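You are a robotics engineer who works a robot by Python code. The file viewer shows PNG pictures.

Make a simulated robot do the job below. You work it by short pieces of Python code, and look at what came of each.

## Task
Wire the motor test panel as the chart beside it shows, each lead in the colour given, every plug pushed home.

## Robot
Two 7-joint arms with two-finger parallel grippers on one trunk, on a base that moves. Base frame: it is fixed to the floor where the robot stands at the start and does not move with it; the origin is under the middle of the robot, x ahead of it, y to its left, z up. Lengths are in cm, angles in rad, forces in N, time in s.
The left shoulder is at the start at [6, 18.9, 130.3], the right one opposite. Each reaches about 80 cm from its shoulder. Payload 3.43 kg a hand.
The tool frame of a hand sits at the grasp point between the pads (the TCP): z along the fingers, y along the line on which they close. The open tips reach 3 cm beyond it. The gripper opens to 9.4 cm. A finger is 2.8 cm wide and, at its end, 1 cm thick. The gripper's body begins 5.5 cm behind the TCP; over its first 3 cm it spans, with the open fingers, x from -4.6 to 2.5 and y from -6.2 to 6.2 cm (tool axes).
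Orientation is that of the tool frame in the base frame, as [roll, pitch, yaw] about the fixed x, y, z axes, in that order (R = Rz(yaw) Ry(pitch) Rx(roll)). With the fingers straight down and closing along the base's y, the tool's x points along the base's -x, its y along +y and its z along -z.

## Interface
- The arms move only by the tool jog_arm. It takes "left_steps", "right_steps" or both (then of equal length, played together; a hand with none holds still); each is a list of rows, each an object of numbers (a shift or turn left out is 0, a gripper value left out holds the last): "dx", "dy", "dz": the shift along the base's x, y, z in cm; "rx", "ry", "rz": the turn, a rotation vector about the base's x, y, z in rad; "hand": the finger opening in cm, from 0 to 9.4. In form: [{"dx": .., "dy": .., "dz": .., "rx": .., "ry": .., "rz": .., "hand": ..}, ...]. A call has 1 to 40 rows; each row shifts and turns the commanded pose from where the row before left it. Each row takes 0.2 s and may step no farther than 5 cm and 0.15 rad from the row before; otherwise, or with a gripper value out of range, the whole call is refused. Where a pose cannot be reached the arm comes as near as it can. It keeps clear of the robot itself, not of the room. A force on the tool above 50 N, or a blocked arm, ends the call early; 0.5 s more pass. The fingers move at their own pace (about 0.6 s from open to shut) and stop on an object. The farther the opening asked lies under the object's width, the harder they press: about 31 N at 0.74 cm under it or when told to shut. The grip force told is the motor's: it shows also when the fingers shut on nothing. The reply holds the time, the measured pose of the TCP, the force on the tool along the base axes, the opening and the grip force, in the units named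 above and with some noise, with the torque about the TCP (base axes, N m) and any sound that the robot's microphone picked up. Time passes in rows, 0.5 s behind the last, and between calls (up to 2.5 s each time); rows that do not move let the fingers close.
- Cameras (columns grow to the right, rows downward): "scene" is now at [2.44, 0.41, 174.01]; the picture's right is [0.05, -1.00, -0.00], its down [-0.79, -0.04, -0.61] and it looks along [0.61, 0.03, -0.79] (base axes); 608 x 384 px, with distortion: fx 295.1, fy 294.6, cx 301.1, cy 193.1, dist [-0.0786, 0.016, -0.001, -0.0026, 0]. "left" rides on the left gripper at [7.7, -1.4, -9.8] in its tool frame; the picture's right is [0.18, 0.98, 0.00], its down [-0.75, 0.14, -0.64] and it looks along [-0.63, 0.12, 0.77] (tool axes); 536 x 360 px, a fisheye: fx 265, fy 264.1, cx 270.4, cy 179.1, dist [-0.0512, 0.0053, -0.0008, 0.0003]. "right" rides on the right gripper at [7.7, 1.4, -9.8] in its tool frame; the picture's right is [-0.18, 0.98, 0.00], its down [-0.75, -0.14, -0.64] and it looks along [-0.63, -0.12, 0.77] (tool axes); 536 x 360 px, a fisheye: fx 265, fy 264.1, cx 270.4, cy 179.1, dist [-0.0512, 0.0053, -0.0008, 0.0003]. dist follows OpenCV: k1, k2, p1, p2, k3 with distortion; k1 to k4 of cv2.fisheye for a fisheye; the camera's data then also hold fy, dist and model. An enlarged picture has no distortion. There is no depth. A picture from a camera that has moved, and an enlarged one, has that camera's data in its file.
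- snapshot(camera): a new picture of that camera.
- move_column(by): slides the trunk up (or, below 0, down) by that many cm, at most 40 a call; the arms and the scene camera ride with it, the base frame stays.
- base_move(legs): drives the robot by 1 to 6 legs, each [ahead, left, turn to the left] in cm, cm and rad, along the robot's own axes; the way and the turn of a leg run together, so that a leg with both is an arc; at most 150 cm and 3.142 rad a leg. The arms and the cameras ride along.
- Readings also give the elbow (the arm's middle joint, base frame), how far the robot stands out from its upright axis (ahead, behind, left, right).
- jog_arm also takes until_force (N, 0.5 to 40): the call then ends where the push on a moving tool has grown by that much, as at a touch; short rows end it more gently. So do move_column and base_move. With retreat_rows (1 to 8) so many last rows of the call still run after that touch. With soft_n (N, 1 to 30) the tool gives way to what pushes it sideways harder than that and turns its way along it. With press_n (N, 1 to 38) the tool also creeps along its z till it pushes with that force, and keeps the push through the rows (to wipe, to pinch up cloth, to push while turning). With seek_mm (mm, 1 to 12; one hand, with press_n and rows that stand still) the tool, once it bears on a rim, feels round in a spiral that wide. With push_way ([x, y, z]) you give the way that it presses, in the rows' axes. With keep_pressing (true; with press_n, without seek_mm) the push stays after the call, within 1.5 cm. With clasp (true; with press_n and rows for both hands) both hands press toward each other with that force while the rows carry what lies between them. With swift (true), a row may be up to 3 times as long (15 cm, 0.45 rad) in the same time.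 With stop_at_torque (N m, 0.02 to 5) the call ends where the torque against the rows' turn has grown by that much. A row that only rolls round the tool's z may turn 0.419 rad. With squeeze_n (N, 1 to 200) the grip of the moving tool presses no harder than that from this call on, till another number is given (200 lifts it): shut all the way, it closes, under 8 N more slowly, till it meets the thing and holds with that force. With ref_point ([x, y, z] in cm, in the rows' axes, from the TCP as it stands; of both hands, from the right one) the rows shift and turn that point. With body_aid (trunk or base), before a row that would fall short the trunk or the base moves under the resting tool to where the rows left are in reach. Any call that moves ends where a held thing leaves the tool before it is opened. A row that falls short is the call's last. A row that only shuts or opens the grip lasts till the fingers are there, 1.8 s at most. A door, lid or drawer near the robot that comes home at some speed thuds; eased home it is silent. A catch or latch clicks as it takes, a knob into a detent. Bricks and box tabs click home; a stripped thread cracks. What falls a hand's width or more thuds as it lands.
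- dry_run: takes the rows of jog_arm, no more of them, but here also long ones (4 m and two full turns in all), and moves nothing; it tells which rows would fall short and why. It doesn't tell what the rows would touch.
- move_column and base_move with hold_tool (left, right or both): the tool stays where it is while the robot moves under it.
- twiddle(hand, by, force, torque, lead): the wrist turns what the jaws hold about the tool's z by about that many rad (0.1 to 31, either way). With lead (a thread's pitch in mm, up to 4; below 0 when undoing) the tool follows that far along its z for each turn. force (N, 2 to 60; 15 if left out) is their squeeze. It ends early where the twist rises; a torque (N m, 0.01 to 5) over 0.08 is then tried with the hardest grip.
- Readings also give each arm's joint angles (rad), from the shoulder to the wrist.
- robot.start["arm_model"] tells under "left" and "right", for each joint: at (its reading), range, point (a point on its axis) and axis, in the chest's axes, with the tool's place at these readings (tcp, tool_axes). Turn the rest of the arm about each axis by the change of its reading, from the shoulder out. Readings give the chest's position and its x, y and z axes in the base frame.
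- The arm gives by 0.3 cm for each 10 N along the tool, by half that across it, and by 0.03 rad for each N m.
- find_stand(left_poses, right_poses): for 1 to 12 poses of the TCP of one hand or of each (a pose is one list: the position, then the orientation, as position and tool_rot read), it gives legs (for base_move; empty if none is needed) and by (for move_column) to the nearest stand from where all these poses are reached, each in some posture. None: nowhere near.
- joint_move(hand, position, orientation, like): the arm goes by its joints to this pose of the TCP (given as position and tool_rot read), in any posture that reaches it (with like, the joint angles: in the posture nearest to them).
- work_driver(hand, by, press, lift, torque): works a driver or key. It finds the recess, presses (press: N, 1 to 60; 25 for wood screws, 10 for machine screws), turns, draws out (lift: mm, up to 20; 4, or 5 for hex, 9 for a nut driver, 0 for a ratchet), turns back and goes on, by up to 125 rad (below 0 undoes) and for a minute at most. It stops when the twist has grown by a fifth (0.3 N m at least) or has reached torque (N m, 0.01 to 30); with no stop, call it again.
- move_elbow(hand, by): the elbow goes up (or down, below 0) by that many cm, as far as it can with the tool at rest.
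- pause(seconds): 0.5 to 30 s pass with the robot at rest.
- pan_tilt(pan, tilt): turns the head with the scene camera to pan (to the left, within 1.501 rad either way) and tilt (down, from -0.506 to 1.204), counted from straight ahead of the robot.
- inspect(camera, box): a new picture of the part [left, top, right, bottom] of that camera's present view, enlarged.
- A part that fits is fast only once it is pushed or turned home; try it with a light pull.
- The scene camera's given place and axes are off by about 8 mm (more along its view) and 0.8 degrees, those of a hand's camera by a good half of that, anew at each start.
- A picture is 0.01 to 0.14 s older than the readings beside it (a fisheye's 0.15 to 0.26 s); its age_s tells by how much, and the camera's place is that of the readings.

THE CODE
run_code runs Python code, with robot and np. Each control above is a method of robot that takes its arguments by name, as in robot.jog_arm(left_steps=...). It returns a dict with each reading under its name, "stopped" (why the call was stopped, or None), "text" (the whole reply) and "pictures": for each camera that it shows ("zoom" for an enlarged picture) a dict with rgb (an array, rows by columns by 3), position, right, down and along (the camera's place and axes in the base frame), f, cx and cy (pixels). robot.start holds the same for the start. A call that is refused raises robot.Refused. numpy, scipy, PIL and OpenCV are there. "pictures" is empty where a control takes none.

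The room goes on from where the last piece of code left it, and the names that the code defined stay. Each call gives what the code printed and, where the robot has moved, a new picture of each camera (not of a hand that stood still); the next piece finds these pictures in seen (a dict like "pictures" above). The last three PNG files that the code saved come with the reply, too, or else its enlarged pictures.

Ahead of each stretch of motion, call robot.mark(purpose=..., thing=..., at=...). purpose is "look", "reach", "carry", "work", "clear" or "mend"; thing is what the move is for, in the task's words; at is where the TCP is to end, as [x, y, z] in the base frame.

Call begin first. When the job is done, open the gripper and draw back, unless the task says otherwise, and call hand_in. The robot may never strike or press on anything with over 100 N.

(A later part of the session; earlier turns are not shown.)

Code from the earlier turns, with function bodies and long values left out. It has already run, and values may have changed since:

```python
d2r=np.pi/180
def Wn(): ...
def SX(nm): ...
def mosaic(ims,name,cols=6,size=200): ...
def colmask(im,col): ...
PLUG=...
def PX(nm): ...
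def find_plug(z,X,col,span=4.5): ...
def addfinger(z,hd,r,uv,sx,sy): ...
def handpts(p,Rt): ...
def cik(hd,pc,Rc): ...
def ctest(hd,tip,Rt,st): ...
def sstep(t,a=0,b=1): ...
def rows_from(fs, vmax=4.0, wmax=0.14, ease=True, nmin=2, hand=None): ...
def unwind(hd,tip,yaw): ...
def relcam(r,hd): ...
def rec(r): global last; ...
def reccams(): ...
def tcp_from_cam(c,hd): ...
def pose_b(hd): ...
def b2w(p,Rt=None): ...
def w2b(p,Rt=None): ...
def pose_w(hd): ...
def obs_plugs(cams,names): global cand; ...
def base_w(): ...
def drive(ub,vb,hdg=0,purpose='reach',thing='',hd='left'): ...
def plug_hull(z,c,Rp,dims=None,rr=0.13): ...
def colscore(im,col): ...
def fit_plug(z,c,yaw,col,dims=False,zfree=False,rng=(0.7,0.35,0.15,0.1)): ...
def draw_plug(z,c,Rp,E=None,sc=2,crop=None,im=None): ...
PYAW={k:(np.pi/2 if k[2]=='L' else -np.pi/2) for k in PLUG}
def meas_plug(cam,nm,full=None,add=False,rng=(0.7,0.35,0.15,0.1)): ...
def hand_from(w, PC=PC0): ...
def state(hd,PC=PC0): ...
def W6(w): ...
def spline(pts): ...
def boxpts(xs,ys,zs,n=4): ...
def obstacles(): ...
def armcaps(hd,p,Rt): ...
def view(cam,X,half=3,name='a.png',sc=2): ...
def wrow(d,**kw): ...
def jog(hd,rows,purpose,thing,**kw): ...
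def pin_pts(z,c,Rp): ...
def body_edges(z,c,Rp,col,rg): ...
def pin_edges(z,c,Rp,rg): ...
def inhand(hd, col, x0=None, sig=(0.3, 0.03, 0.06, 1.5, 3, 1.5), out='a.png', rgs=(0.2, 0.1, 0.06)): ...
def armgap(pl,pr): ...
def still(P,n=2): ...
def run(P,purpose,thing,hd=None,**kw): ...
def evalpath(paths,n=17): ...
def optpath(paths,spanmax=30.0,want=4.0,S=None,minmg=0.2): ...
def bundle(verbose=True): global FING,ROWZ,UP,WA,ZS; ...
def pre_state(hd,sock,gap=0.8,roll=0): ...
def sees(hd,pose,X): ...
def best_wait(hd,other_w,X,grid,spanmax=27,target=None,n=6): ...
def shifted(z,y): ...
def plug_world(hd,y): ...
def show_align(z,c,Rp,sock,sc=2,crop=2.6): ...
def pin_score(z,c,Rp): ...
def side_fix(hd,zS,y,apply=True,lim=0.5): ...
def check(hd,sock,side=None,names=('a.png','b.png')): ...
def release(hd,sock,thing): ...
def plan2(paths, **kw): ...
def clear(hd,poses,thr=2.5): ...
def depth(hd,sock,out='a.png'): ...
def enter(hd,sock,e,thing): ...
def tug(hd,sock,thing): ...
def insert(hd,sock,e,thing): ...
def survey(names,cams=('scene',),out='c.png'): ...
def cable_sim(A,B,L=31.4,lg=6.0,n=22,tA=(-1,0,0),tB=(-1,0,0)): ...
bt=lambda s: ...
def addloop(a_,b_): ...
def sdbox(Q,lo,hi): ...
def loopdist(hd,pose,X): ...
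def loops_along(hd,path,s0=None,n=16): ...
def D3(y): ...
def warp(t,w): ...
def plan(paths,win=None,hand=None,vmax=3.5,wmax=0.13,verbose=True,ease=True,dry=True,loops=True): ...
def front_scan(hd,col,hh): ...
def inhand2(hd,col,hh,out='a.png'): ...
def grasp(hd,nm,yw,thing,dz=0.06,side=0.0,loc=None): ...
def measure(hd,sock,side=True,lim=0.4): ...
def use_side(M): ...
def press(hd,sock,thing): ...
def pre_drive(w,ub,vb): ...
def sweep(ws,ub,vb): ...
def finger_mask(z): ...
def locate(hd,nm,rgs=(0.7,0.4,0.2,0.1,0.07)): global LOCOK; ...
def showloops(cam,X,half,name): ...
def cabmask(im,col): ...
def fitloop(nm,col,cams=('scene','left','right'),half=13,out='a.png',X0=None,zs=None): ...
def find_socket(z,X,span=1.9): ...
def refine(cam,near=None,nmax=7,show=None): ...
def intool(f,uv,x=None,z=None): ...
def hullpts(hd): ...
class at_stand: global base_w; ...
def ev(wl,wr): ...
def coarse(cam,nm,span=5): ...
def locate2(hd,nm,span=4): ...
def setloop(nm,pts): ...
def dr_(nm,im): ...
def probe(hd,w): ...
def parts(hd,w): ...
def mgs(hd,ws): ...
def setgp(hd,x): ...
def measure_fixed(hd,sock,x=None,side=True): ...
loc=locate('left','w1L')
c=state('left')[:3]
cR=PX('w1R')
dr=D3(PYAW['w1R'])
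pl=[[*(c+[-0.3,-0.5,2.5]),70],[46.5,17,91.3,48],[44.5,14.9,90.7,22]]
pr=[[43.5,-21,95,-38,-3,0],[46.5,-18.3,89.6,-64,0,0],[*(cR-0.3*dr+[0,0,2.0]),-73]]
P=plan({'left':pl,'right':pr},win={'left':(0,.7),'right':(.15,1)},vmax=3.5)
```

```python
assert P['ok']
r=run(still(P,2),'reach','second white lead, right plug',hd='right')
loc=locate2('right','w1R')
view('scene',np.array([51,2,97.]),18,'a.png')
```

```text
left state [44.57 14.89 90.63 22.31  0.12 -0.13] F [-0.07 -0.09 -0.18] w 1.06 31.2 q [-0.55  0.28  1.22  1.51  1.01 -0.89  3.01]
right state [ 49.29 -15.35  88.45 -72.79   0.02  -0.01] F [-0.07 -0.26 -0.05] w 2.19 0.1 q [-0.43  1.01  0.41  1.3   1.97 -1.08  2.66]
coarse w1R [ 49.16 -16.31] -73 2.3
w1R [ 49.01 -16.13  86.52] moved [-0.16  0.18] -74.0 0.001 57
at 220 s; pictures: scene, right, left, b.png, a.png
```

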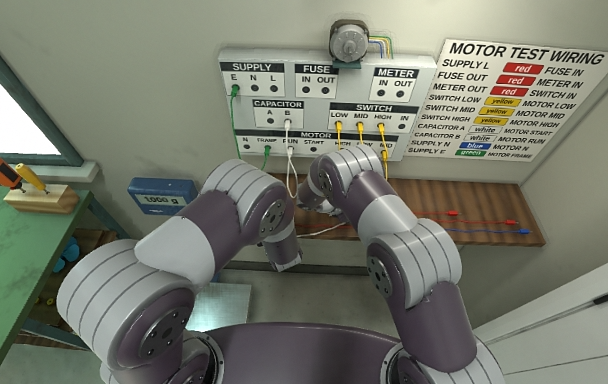

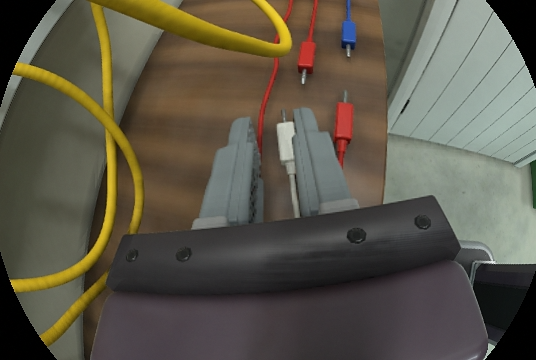

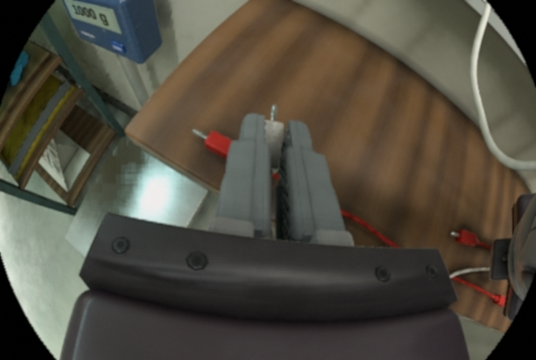

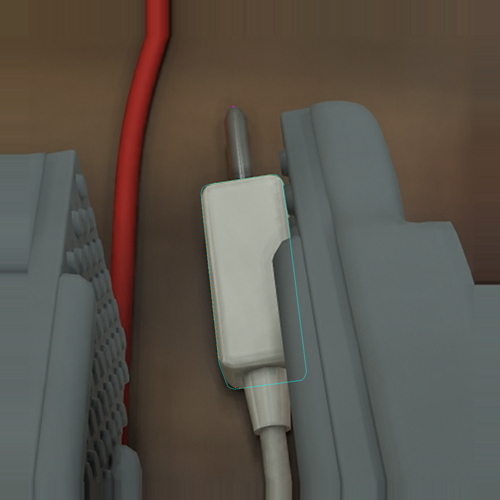

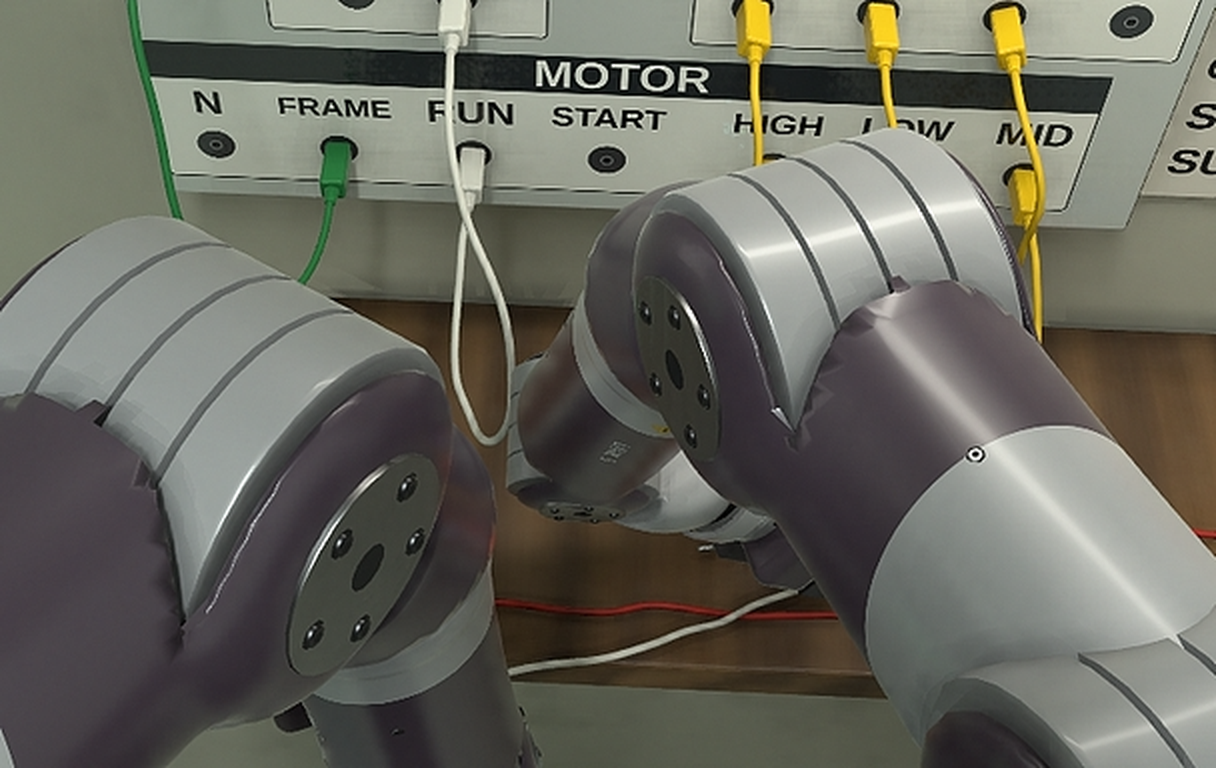

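```python
g=grasp('right','w1R',-73,'second white lead, right plug',dz=0.1,side=0.0,loc=loc)
```

```text
clear {'right': {}} gap 2.1 (t 1.00) margins 0.13 0.54 span 28.7 rows 3 every row
  loop right cB-mRUN w0.1 w0.2 w0.3 w0.4 w0.5 . . . . . . . . . . .
right state [ 49.05 -16.09  86.78 -73.32  -0.03  -0.  ] F [ 0.22 -0.04 -0.45] w 2.19 0.0 q [-0.42  1.05  0.42  1.27  1.95 -1.06  2.69]
right state [ 49.04 -16.08  86.79 -73.32  -0.09  -0.02] F [ 0.15 -0.15 -0.16] w 1.11 30.2 q [-0.42  1.05  0.42  1.27  1.95 -1.06  2.68]
right in hand [ 0.05  0.01 -0.26 -0.01  0.02 -0.48] tip off [ 0.05 -0.01 -0.26]
at 222 s; pictures: scene, right, a.png
```

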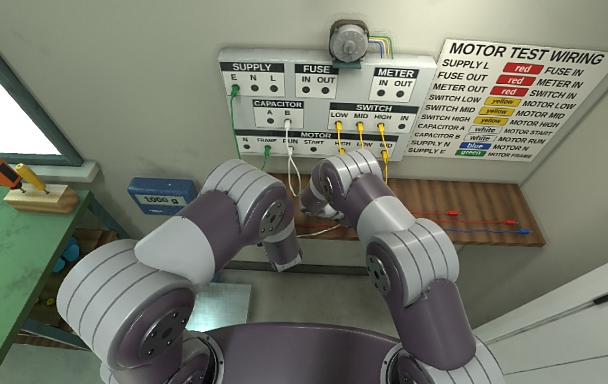

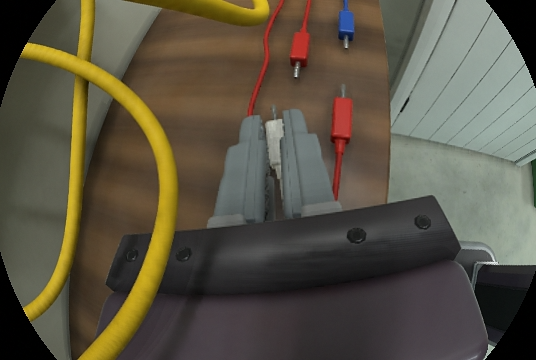

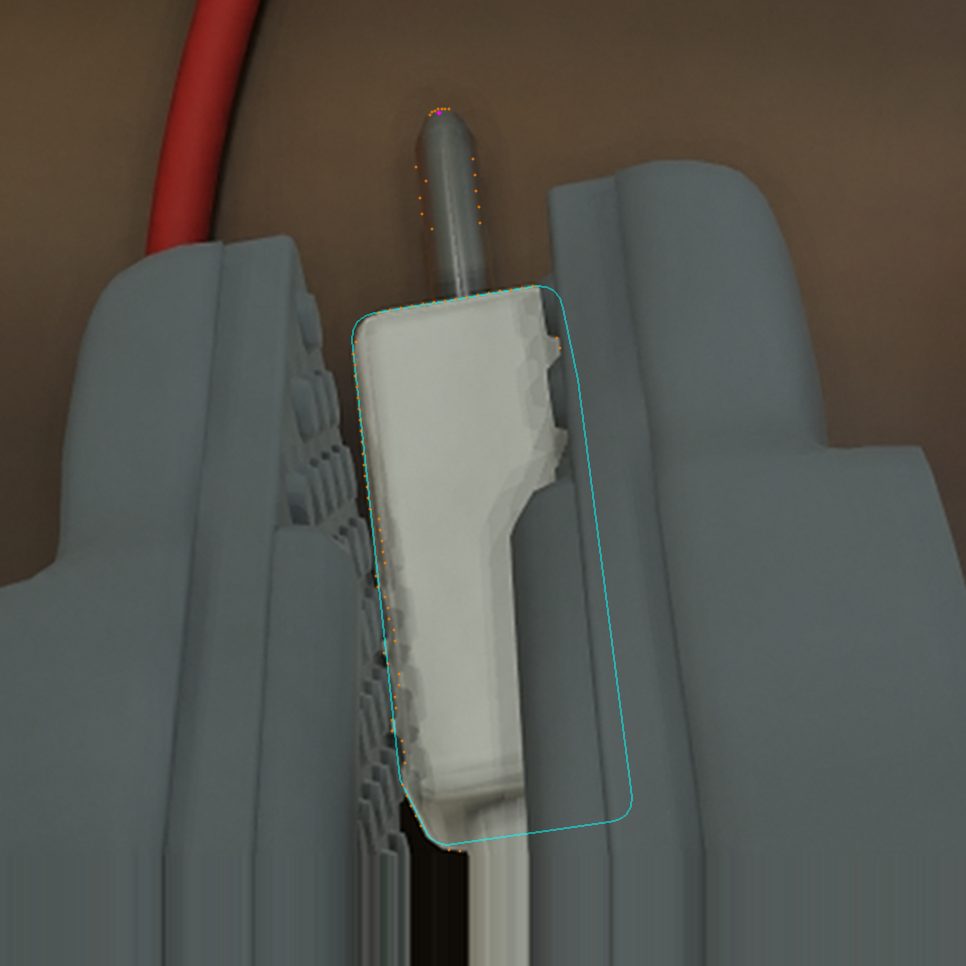

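```python
setloop('cB-mRUN',np.array([[56.7,9.33,112.1],[53.7,9.3,111.2],[51.3,8.7,109.2],[49.4,7.6,106.7],[47.8,6.7,104],[46.7,6.6,101.1],[47.2,7.8,98.5],[49.7,8.9,98.2],[52.1,9.1,99.9],[54.3,8.9,101.7],[56.7,8.84,102.45]]))
c=state('right')[:3]
for ro in (-10,0,8):
    wr=pre_state('right','mSTART',0.7,ro); probe('right',wr)
wr=pre_state('right','mSTART',0.7,0)
o=best_wait('left',wr,SX('mSTART')-[1,0,0],([42,44,46],[19,21,23],[110,113,116],[0,-10],[20,10]),spanmax=26,n=5)
for x in o[:5]: probe('left',x[1])
```

```text
right [ 56.8   2.3 102.7   0.3 -10.   -0.1] mg 0.72 {'fing/panel': 2.5} {'cB-mb': np.float64(-0.2)}
right [ 56.8   2.3 102.7   0.3   0.   -0. ] mg 0.53 {'fing/panel': 2.5} {'cB-mb': np.float64(0.4)}
right [ 56.8   2.3 102.7   0.3   8.    0. ] mg 0.38 {'fing/panel': 2.5} {'sLOWb': np.float64(0.9), 'cB-mb': np.float64(0.8)}
10.4 (46, 21, 110, 0, 20) 6.3 0.3 True [456.  77.]
10.3 (46, 19, 110, 0, 10) 5.9 0.28 True [424.  86.]
10.3 (46, 19, 113, 0, 20) 5.1 0.28 True [434.  89.]
10.3 (46, 23, 110, 0, 20) 8.2 0.29 True [469.  80.]
10.1 (46, 19, 110, -10, 20) 6.0 0.27 True [417.  54.]
left [ 46  21 110   0  20] mg 0.3 {} {'pE-mf': np.float64(1.0)}
left [ 46  19 110   0  10] mg 0.28 {} {}
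left [ 46  19 113   0  20] mg 0.28 {} {}
left [ 46  23 110   0  20] mg 0.29 {} {'pE-mf': np.float64(0.8)}
left [ 46  19 110 -10  20] mg 0.27 {} {}
at 222 s; pictures: none, as the robot has not moved
```

```python
wr=pre_state('right','mSTART',0.7,2)
pr=[[*(c+[-1.6,-0.2,1.8]),-68],[43.5,-15,92.5,-38,-2,0],[42,-10,101,-8,-5,0],[44.5,0,103.8,0,-2,0],[51.5,2.2,103,0,2,0],wr]
pl=[None,[43.5,16,93,20,5,0],[42.5,18,102,12,12,0],[43,20.5,110,3,15,0],[45,20.5,113,0,15,0]]
P=plan({'left':pl,'right':pr},win={'left':(0,0.85)},vmax=3.8)
```

```text
clear {'left': {}, 'right': {'fing/panel': 2.5}} gap 1.3 (t 0.10) margins 0.13 0.19 span 28.8 rows 16 every row is in reach
  loop right cB-mRUN . . . . . . . . . . . . . . . b0.5
at 222 s; pictures: scene
```

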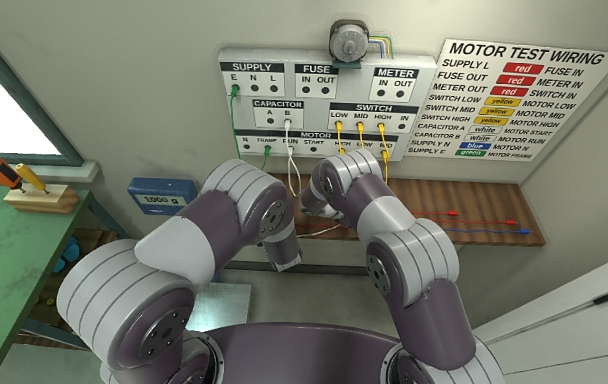

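```python
pr=[[*(c+[-1.2,-0.2,2.0]),-68],[44,-15.3,92.5,-38,-2,0],[42,-10,101,-8,-5,0],[44.5,0,103.8,0,-2,0],[51.5,2.2,103,0,2,0],wr]
pl=[[44.5,15.6,91.3,13,1,0],[44,16.3,94,10,4,0],[42.5,18.5,102,8,11,0],[43,20.5,110,3,15,0],[45,20.5,113,0,15,0]]
P=plan({'left':pl,'right':pr},win={'left':(0,0.85),'right':(0.03,1)},vmax=3.8)
```

```text
clear {'left': {}, 'right': {'fing/panel': 2.5}} gap 2.3 (t 0.00) margins 0.10 0.19 span 30.8 rows 17 every row is in reach
  loop right cB-mRUN . . . . . . . . . . . . . . . b0.5
at 222 s; pictures: scene
```

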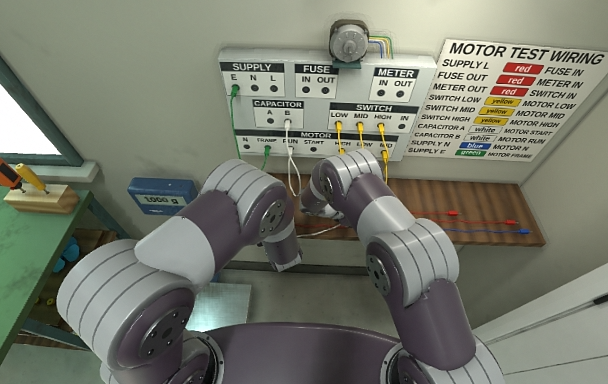

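```python
pr=[[*(c+[-1.2,0.1,2.0]),-68],[44,-14.3,92.5,-38,-2,0],[42,-9,101,-8,-5,0],[44.5,0.3,103.8,0,-2,0],[51.5,2.2,103,0,2,0],wr]
pl=[[44.5,15.3,91.3,13,1,0],[44.2,15.0,93.5,8,3,0],[42.8,16.8,101,6,10,0],[43,20.3,109.5,3,15,0],[45,20.5,113,0,15,0]]
P=plan({'left':pl,'right':pr},win={'left':(0,0.92),'right':(0.02,1)},vmax=3.8)
```

```text
clear {'left': {}, 'right': {'fing/panel': 2.5}} gap 2.3 (t 0.00) margins 0.09 0.20 span 29.5 rows 17 every row is in reach
  loop right cB-mRUN . . . . . . . . . . . . . . . b0.5
at 222 s; pictures: scene
```

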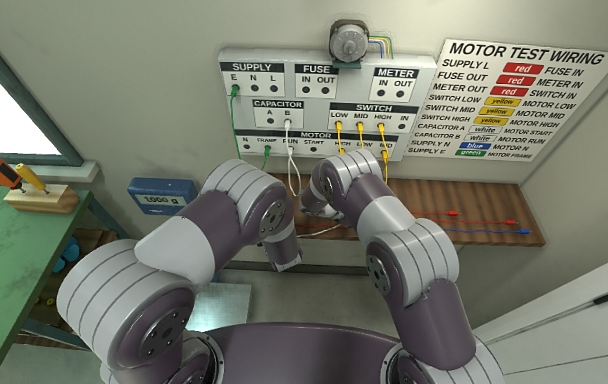

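```python
assert P['ok']
r=run(still(P,2),'carry','second white lead to MOTOR START',hd='right')
M=measure_fixed('right','mSTART')
```

```text
left state [ 44.92  20.46 113.    -0.15  14.92  -0.18] F [-0.11 -0.15 -0.13] w 1.05 31.4 q [-0.22 -0.32  0.72  2.12  0.81 -0.45  2.29]
right state [ 56.62   2.29 102.57   0.36   2.22  -0.04] F [ 0.1  -0.   -0.14] w 1.11 30.7 q [-0.47  0.42  0.57  1.62  0.78 -0.52  2.75]
right refined ['mSTART', 'mRUN', 'mHIGH', 'cA', 'cB'] [0.04 0.09 0.07] rms 0.003
left refined ['mSTART', 'mRUN', 'cA', 'sLOW', 'cB', 'mFRAME'] [-0.04  0.19 -0.03] rms 0.008
tip-socket [-0.88  0.09 -0.08]
at 226 s; pictures: scene, right, left, a.png
```

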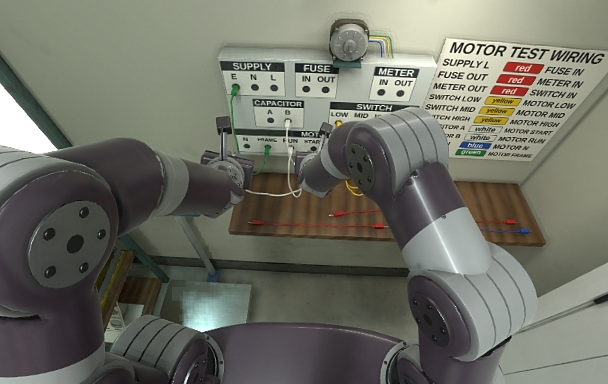

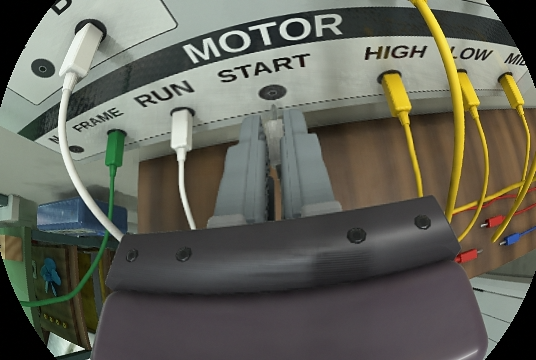

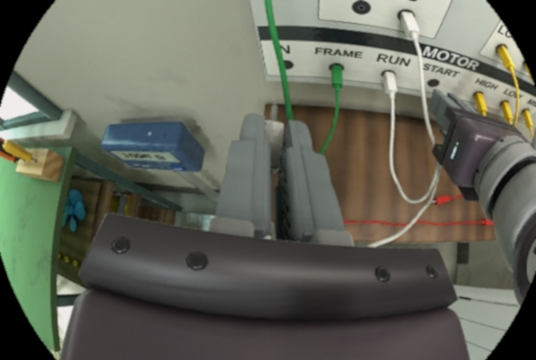

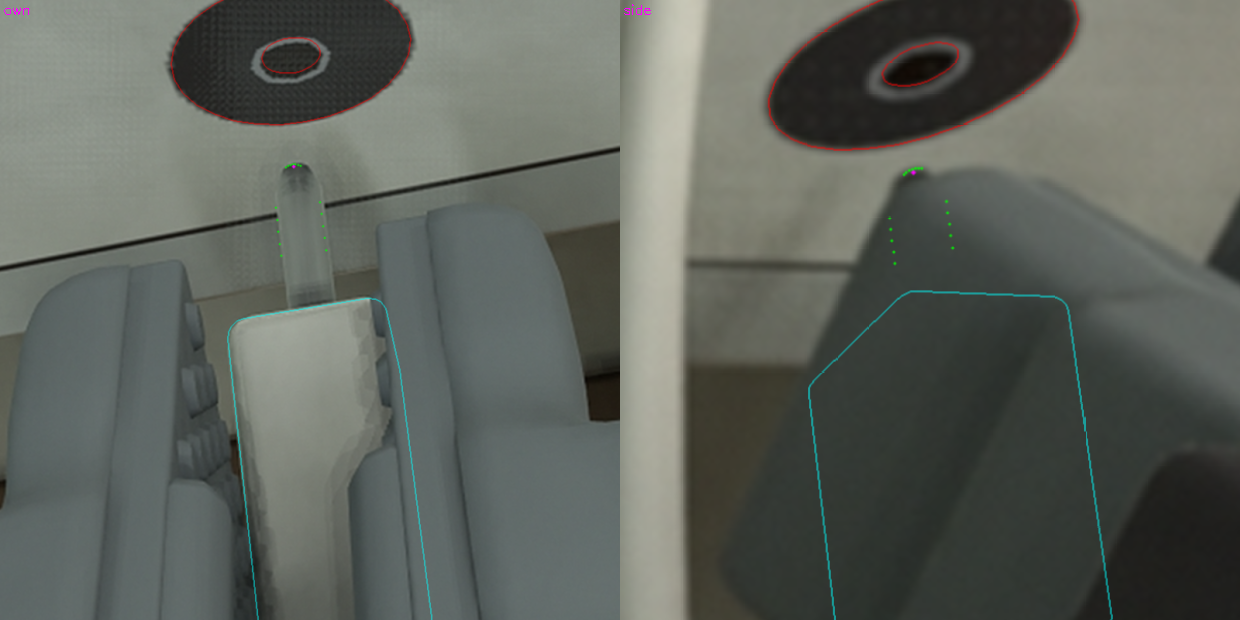

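```python
ok=insert('right','mSTART',M['e']-[0,0,0.02],'white plug in MOTOR START')
```

```text
right state [ 58.15   2.1  102.61   0.44   2.23  -0.35] F [-2.91  0.75 -1.6 ] w 1.11 30.9 q [-0.45  0.46  0.54  1.58  0.79 -0.48  2.71]
right refined ['mSTART', 'mRUN', 'mHIGH', 'cA', 'cB'] [-0.04  0.19  0.16] rms 0.003
tip-socket [0.56 0.02 0.05]
right state [ 58.82   2.29 102.75   0.7    2.34  -0.61] F [-6.9   1.76  0.8 ] w 1.11 31.0 q [-0.44  0.49  0.52  1.55  0.8  -0.46  2.69]
STOPPED stopped in row 9 (right hand): the force on the tool changed by as much as was asked; the commanded pose now lies on the row's line, as far along as the tool got
['heard: snap', "stopped in row 9 (right hand): the force on the tool changed by as much as was asked; the commanded pose now lies on the row's line, as far along as the tool got"]
right state [ 58.82   2.27 102.56   0.7    2.38  -0.09] F [ 3.32  2.16 -1.05] w 1.11 31.3 q [-0.44  0.47  0.54  1.56  0.78 -0.48  2.71]
right refined ['mRUN', 'mHIGH', 'cA', 'cB', 'mFRAME'] [0.08 0.01 0.19] rms 0.006
tip-socket [1.37 0.02 0.04]
HOME
at 232 s; pictures: scene, right, a.png
```

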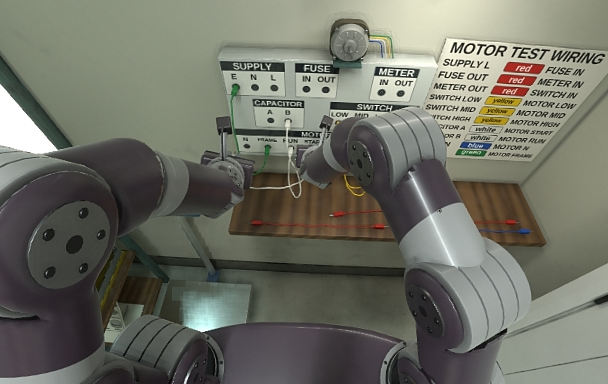

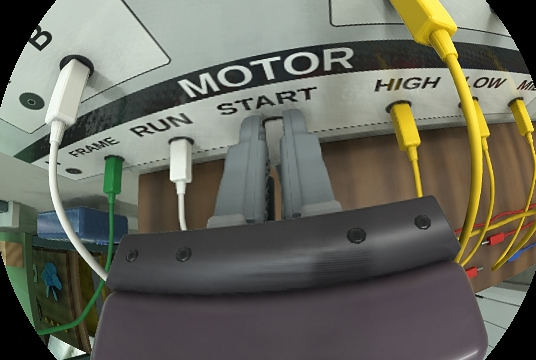

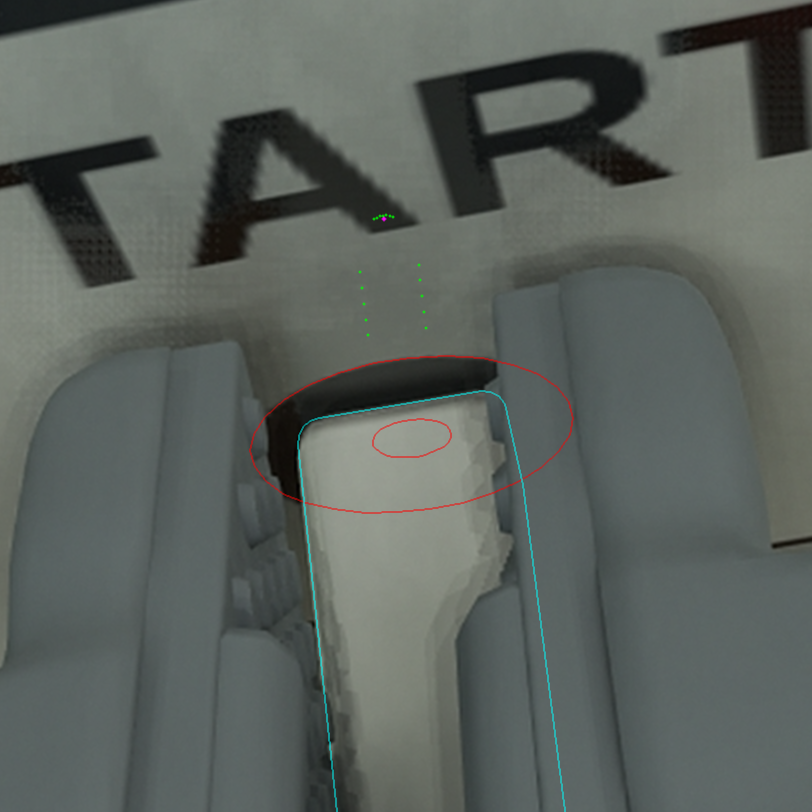

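```python
JUST={'right':'mSTART'}
fitloop('pE-mFRAME','g',cams=('scene','left','right'),out='b.png')
for ro in (-5,0,8,15):
    probe('left',pre_state('left','cA',0.7,ro)); probe('left',pre_state('left','cA',-1.4,ro))
```

```text
pE-mFRAME [[56.7, 21.4, 121.7], [53.7, 21.1, 121.1], [51.4, 20.8, 119.0], [50.5, 20.5, 116.0], [49.9, 20.2, 112.9], [48.6, 19.5, 110.1], [47.6, 17.7, 107.7], [48.4, 16.9, 104.8], [51.0, 16.2, 103.1], [54.0, 15.5, 102.5]]
left [ 56.8  13.9 112.   -0.3  -5.   -0.3] mg 0.26 {'fing/cB': 1.9} {}
left [ 58.9  13.9 112.   -0.3  -5.   -0.3] mg 0.32 {'fing/panel': 0.5, 'fing/cB': 1.0} {}
left [ 56.8  13.9 112.   -0.2   0.   -0.4] mg 0.4 {'fing/cB': 1.9} {}
left [ 58.9  13.9 112.   -0.2   0.   -0.4] mg 0.48 {'fing/panel': 0.5, 'fing/cB': 0.9} {}
left [ 56.8  13.9 112.   -0.2   8.   -0.4] mg 0.6 {'fing/cB': 1.8} {}
left [ 58.9  13.9 112.   -0.2   8.   -0.4] mg 0.64 {'fing/panel': 0.5, 'fing/cB': 0.8} {}
left [ 56.8  13.9 112.   -0.1  15.   -0.4] mg 0.63 {'fing/cB': 1.5} {}
left [ 58.9  13.9 112.   -0.1  15.   -0.4] mg 0.66 {'fing/panel': 0.5, 'fing/cB': 0.6} {}
at 232 s; pictures: b.png
```

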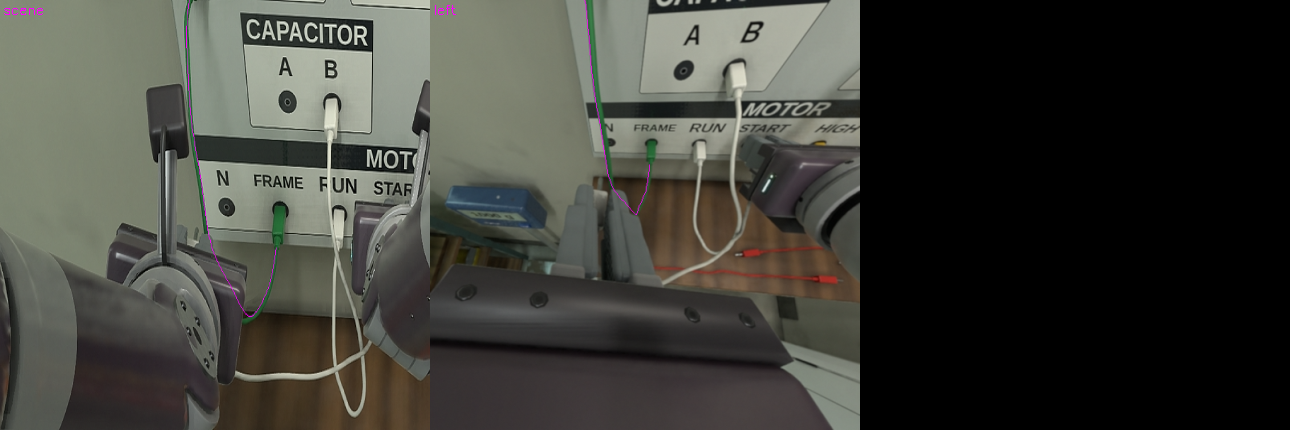

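```python
s=state('right'); wl=pre_state('left','cA',0.7,3)
pr=[s+[-2.6,0,1.8,0,0,0],[50.5,2,108,0,0,0],[44.5,-1.5,111,0,-6,0],[44,-8,112,-2,-10,0]]
pl=[[46,16,114,0,10,0],[51,13.9,114,0,4,0],[54.6,13.9,112.7,0,3,0],wl]
P=plan({'left':pl,'right':pr},win={'right':(0,0.8),'left':(0.3,1)},vmax=3.5)
print(sees('right',hand_from(W6(pr[-1])),SX('cA')-[1,0,0]))
```

```text
clear {'left': {'fing/cB': 1.9}, 'right': {'fing/panel': 0.5}} gap 5.3 (t 0.50) margins 0.22 0.28 span 25.3 rows 10 every row is in reach
  loop right cB-mRUN b-0.0 . . . . . . . . . . . . . . .
(True, array([54.62, 54.58]))
at 232 s; pictures: scene
```

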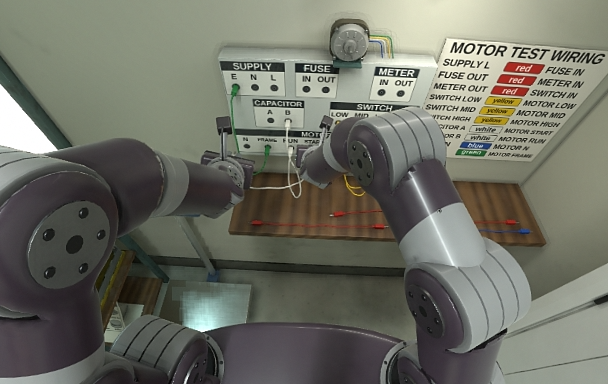

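```python
release('right','mSTART','white plug in MOTOR START')
P=plan({'left':pl,'right':pr},win={'right':(0,0.8),'left':(0.3,1)},vmax=3.5,verbose=False)
r=run(still(P,2),'carry','second white lead to CAPACITOR A',hd='left'); JUST={}
M=measure_fixed('left','cA')
```

```text
right state [ 58.8    2.21 102.66   0.75   2.4   -0.12] F [-0.65  1.04 -0.32] w 2.19 0.0 q [-0.44  0.47  0.54  1.56  0.78 -0.47  2.71]
left state [ 56.94  13.88 111.94  -0.01   3.11  -0.38] F [0.06 0.01 0.23] w 1.05 30.9 q [-0.25  0.12  0.6   1.69  0.85 -0.31  2.42]
right state [ 43.8   -7.93 112.28  -2.23 -10.19   0.15] F [ 0.1  -0.25  0.05] w 2.19 0.0 q [-0.48 -0.13  0.54  2.21  1.05 -0.61  2.37]
left refined ['cA', 'cB', 'mN', 'fIN', 'mSTART'] [ 0.02  0.18 -0.14] rms 0.008
right refined ['cA', 'cB', 'mN', 'mFRAME', 'mRUN', 'mSTART'] [-0.01  0.02 -0.06] rms 0.007
tip-socket [-0.5   0.17 -0.21]
at 236 s; pictures: scene, right, left, a.png
```

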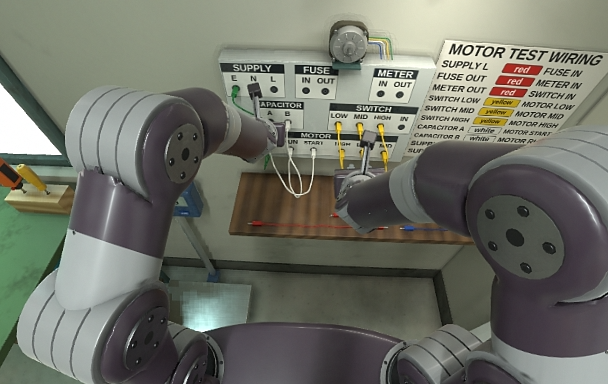

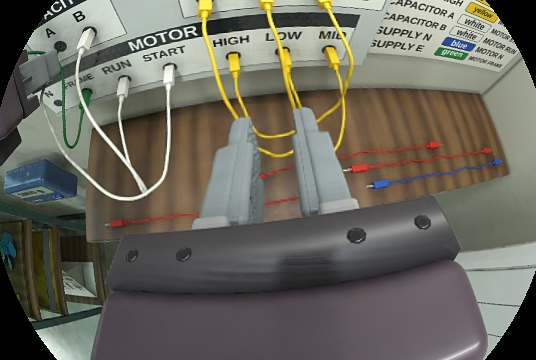

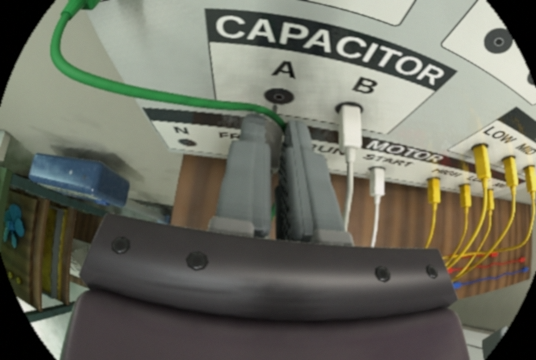

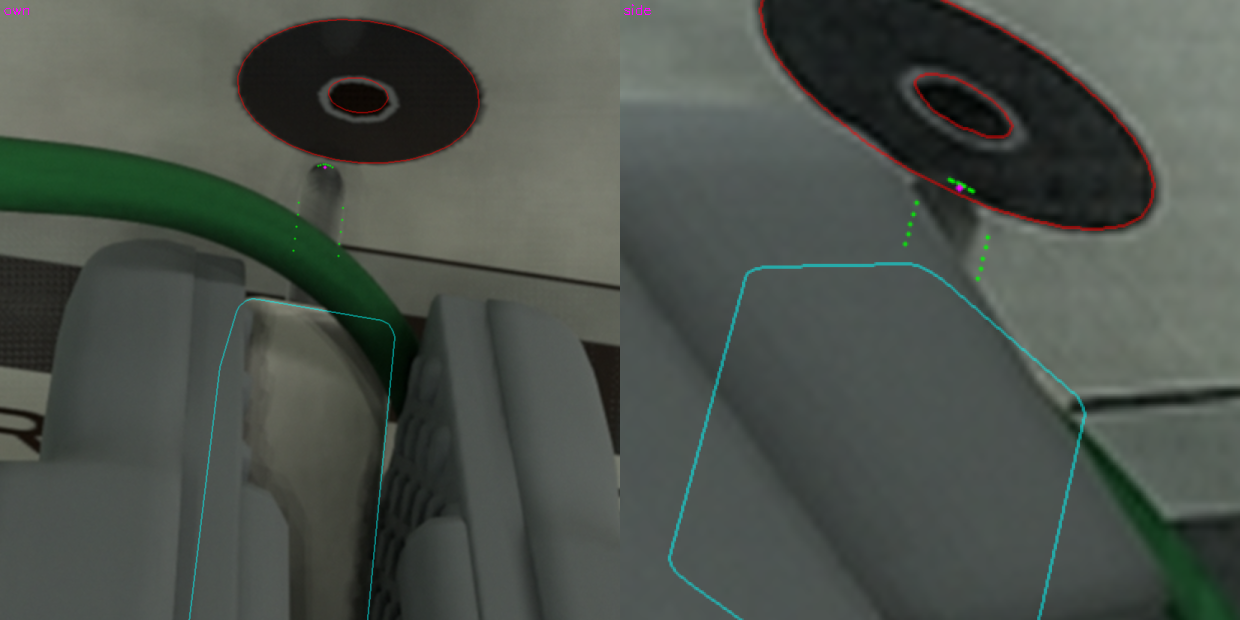

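```python
view('right',np.array([56,16,109.]),9,'a.png')
view('left',np.array([57,17,115.]),9,'b.png')
view('scene',np.array([56,17,114.]),11,'c.png')
```

```text
at 236 s; pictures: a.png, b.png, c.png
```

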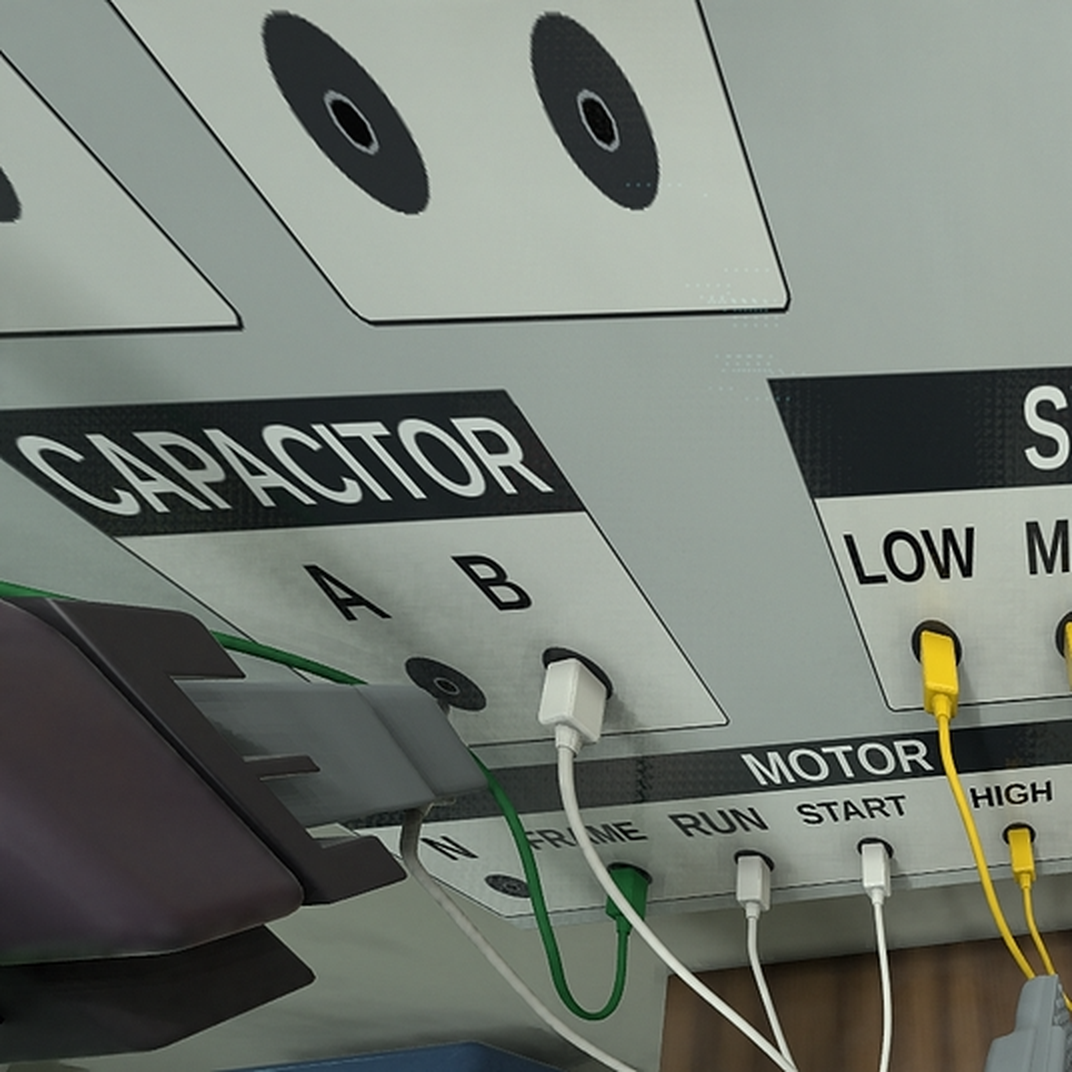

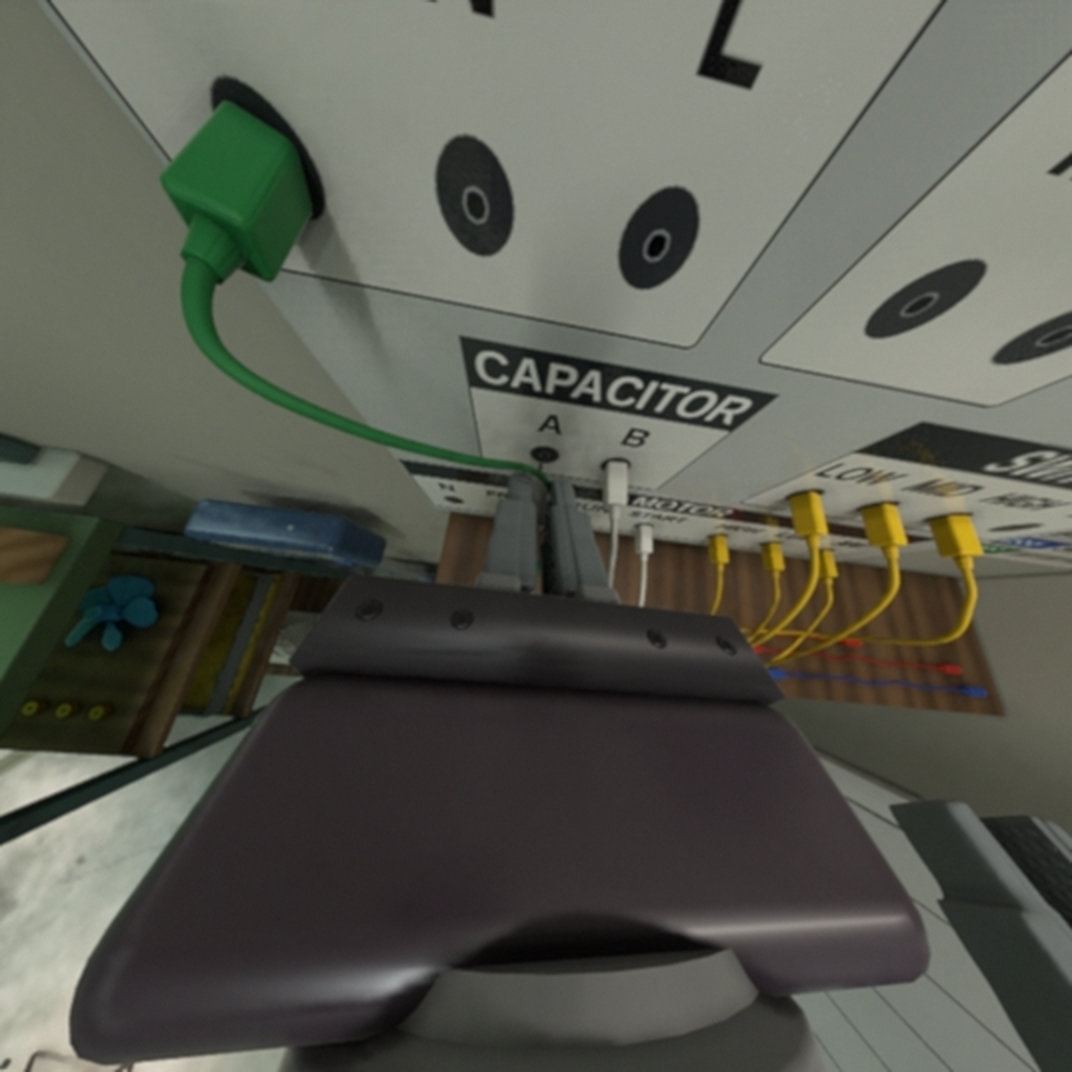

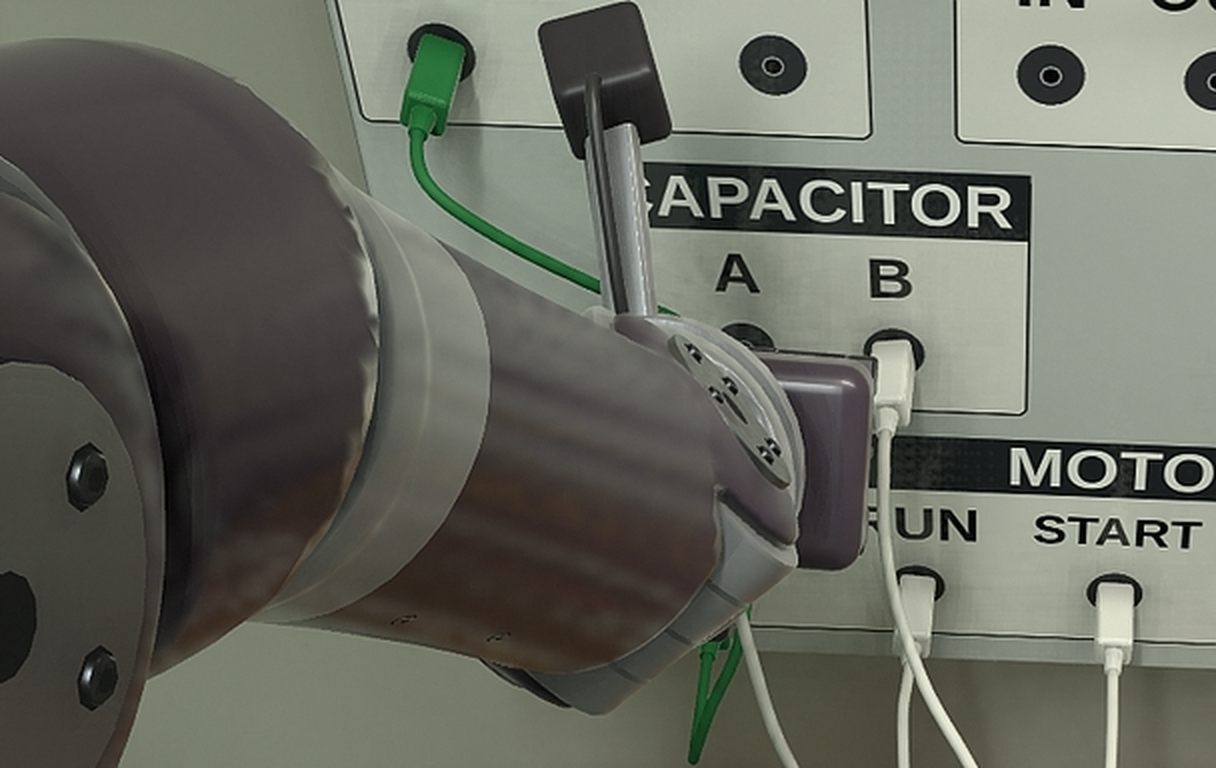

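```python
s=state('left')
P=plan({'left':[[52,13.3,112.3,0,3,0],[48.2,12.9,112.8,0,3,0]]},vmax=2.5)
assert P['ok']
r=run(still(P,2),'mend','second white lead, pin out from under the green cable',hd='left')
view('right',np.array([53,17,111.]),11,'a.png')
view('left',np.array([54,17,113.]),9,'b.png')
```

```text
clear {'left': {'fing/panel': 2.4, 'fing/cB': 1.8}} gap 8.1 (t 1.00) margins 0.37 0.27 span 25.4 rows 5 every row is in reach
left state [ 48.06  12.86 112.66  -0.5    3.14  -0.23] F [-0.22 -0.01 -0.09] w 1.05 31.2 q [-0.36 -0.17  0.69  1.97  0.86 -0.41  2.48]
at 237 s; pictures: scene, left, a.png, b.png
```

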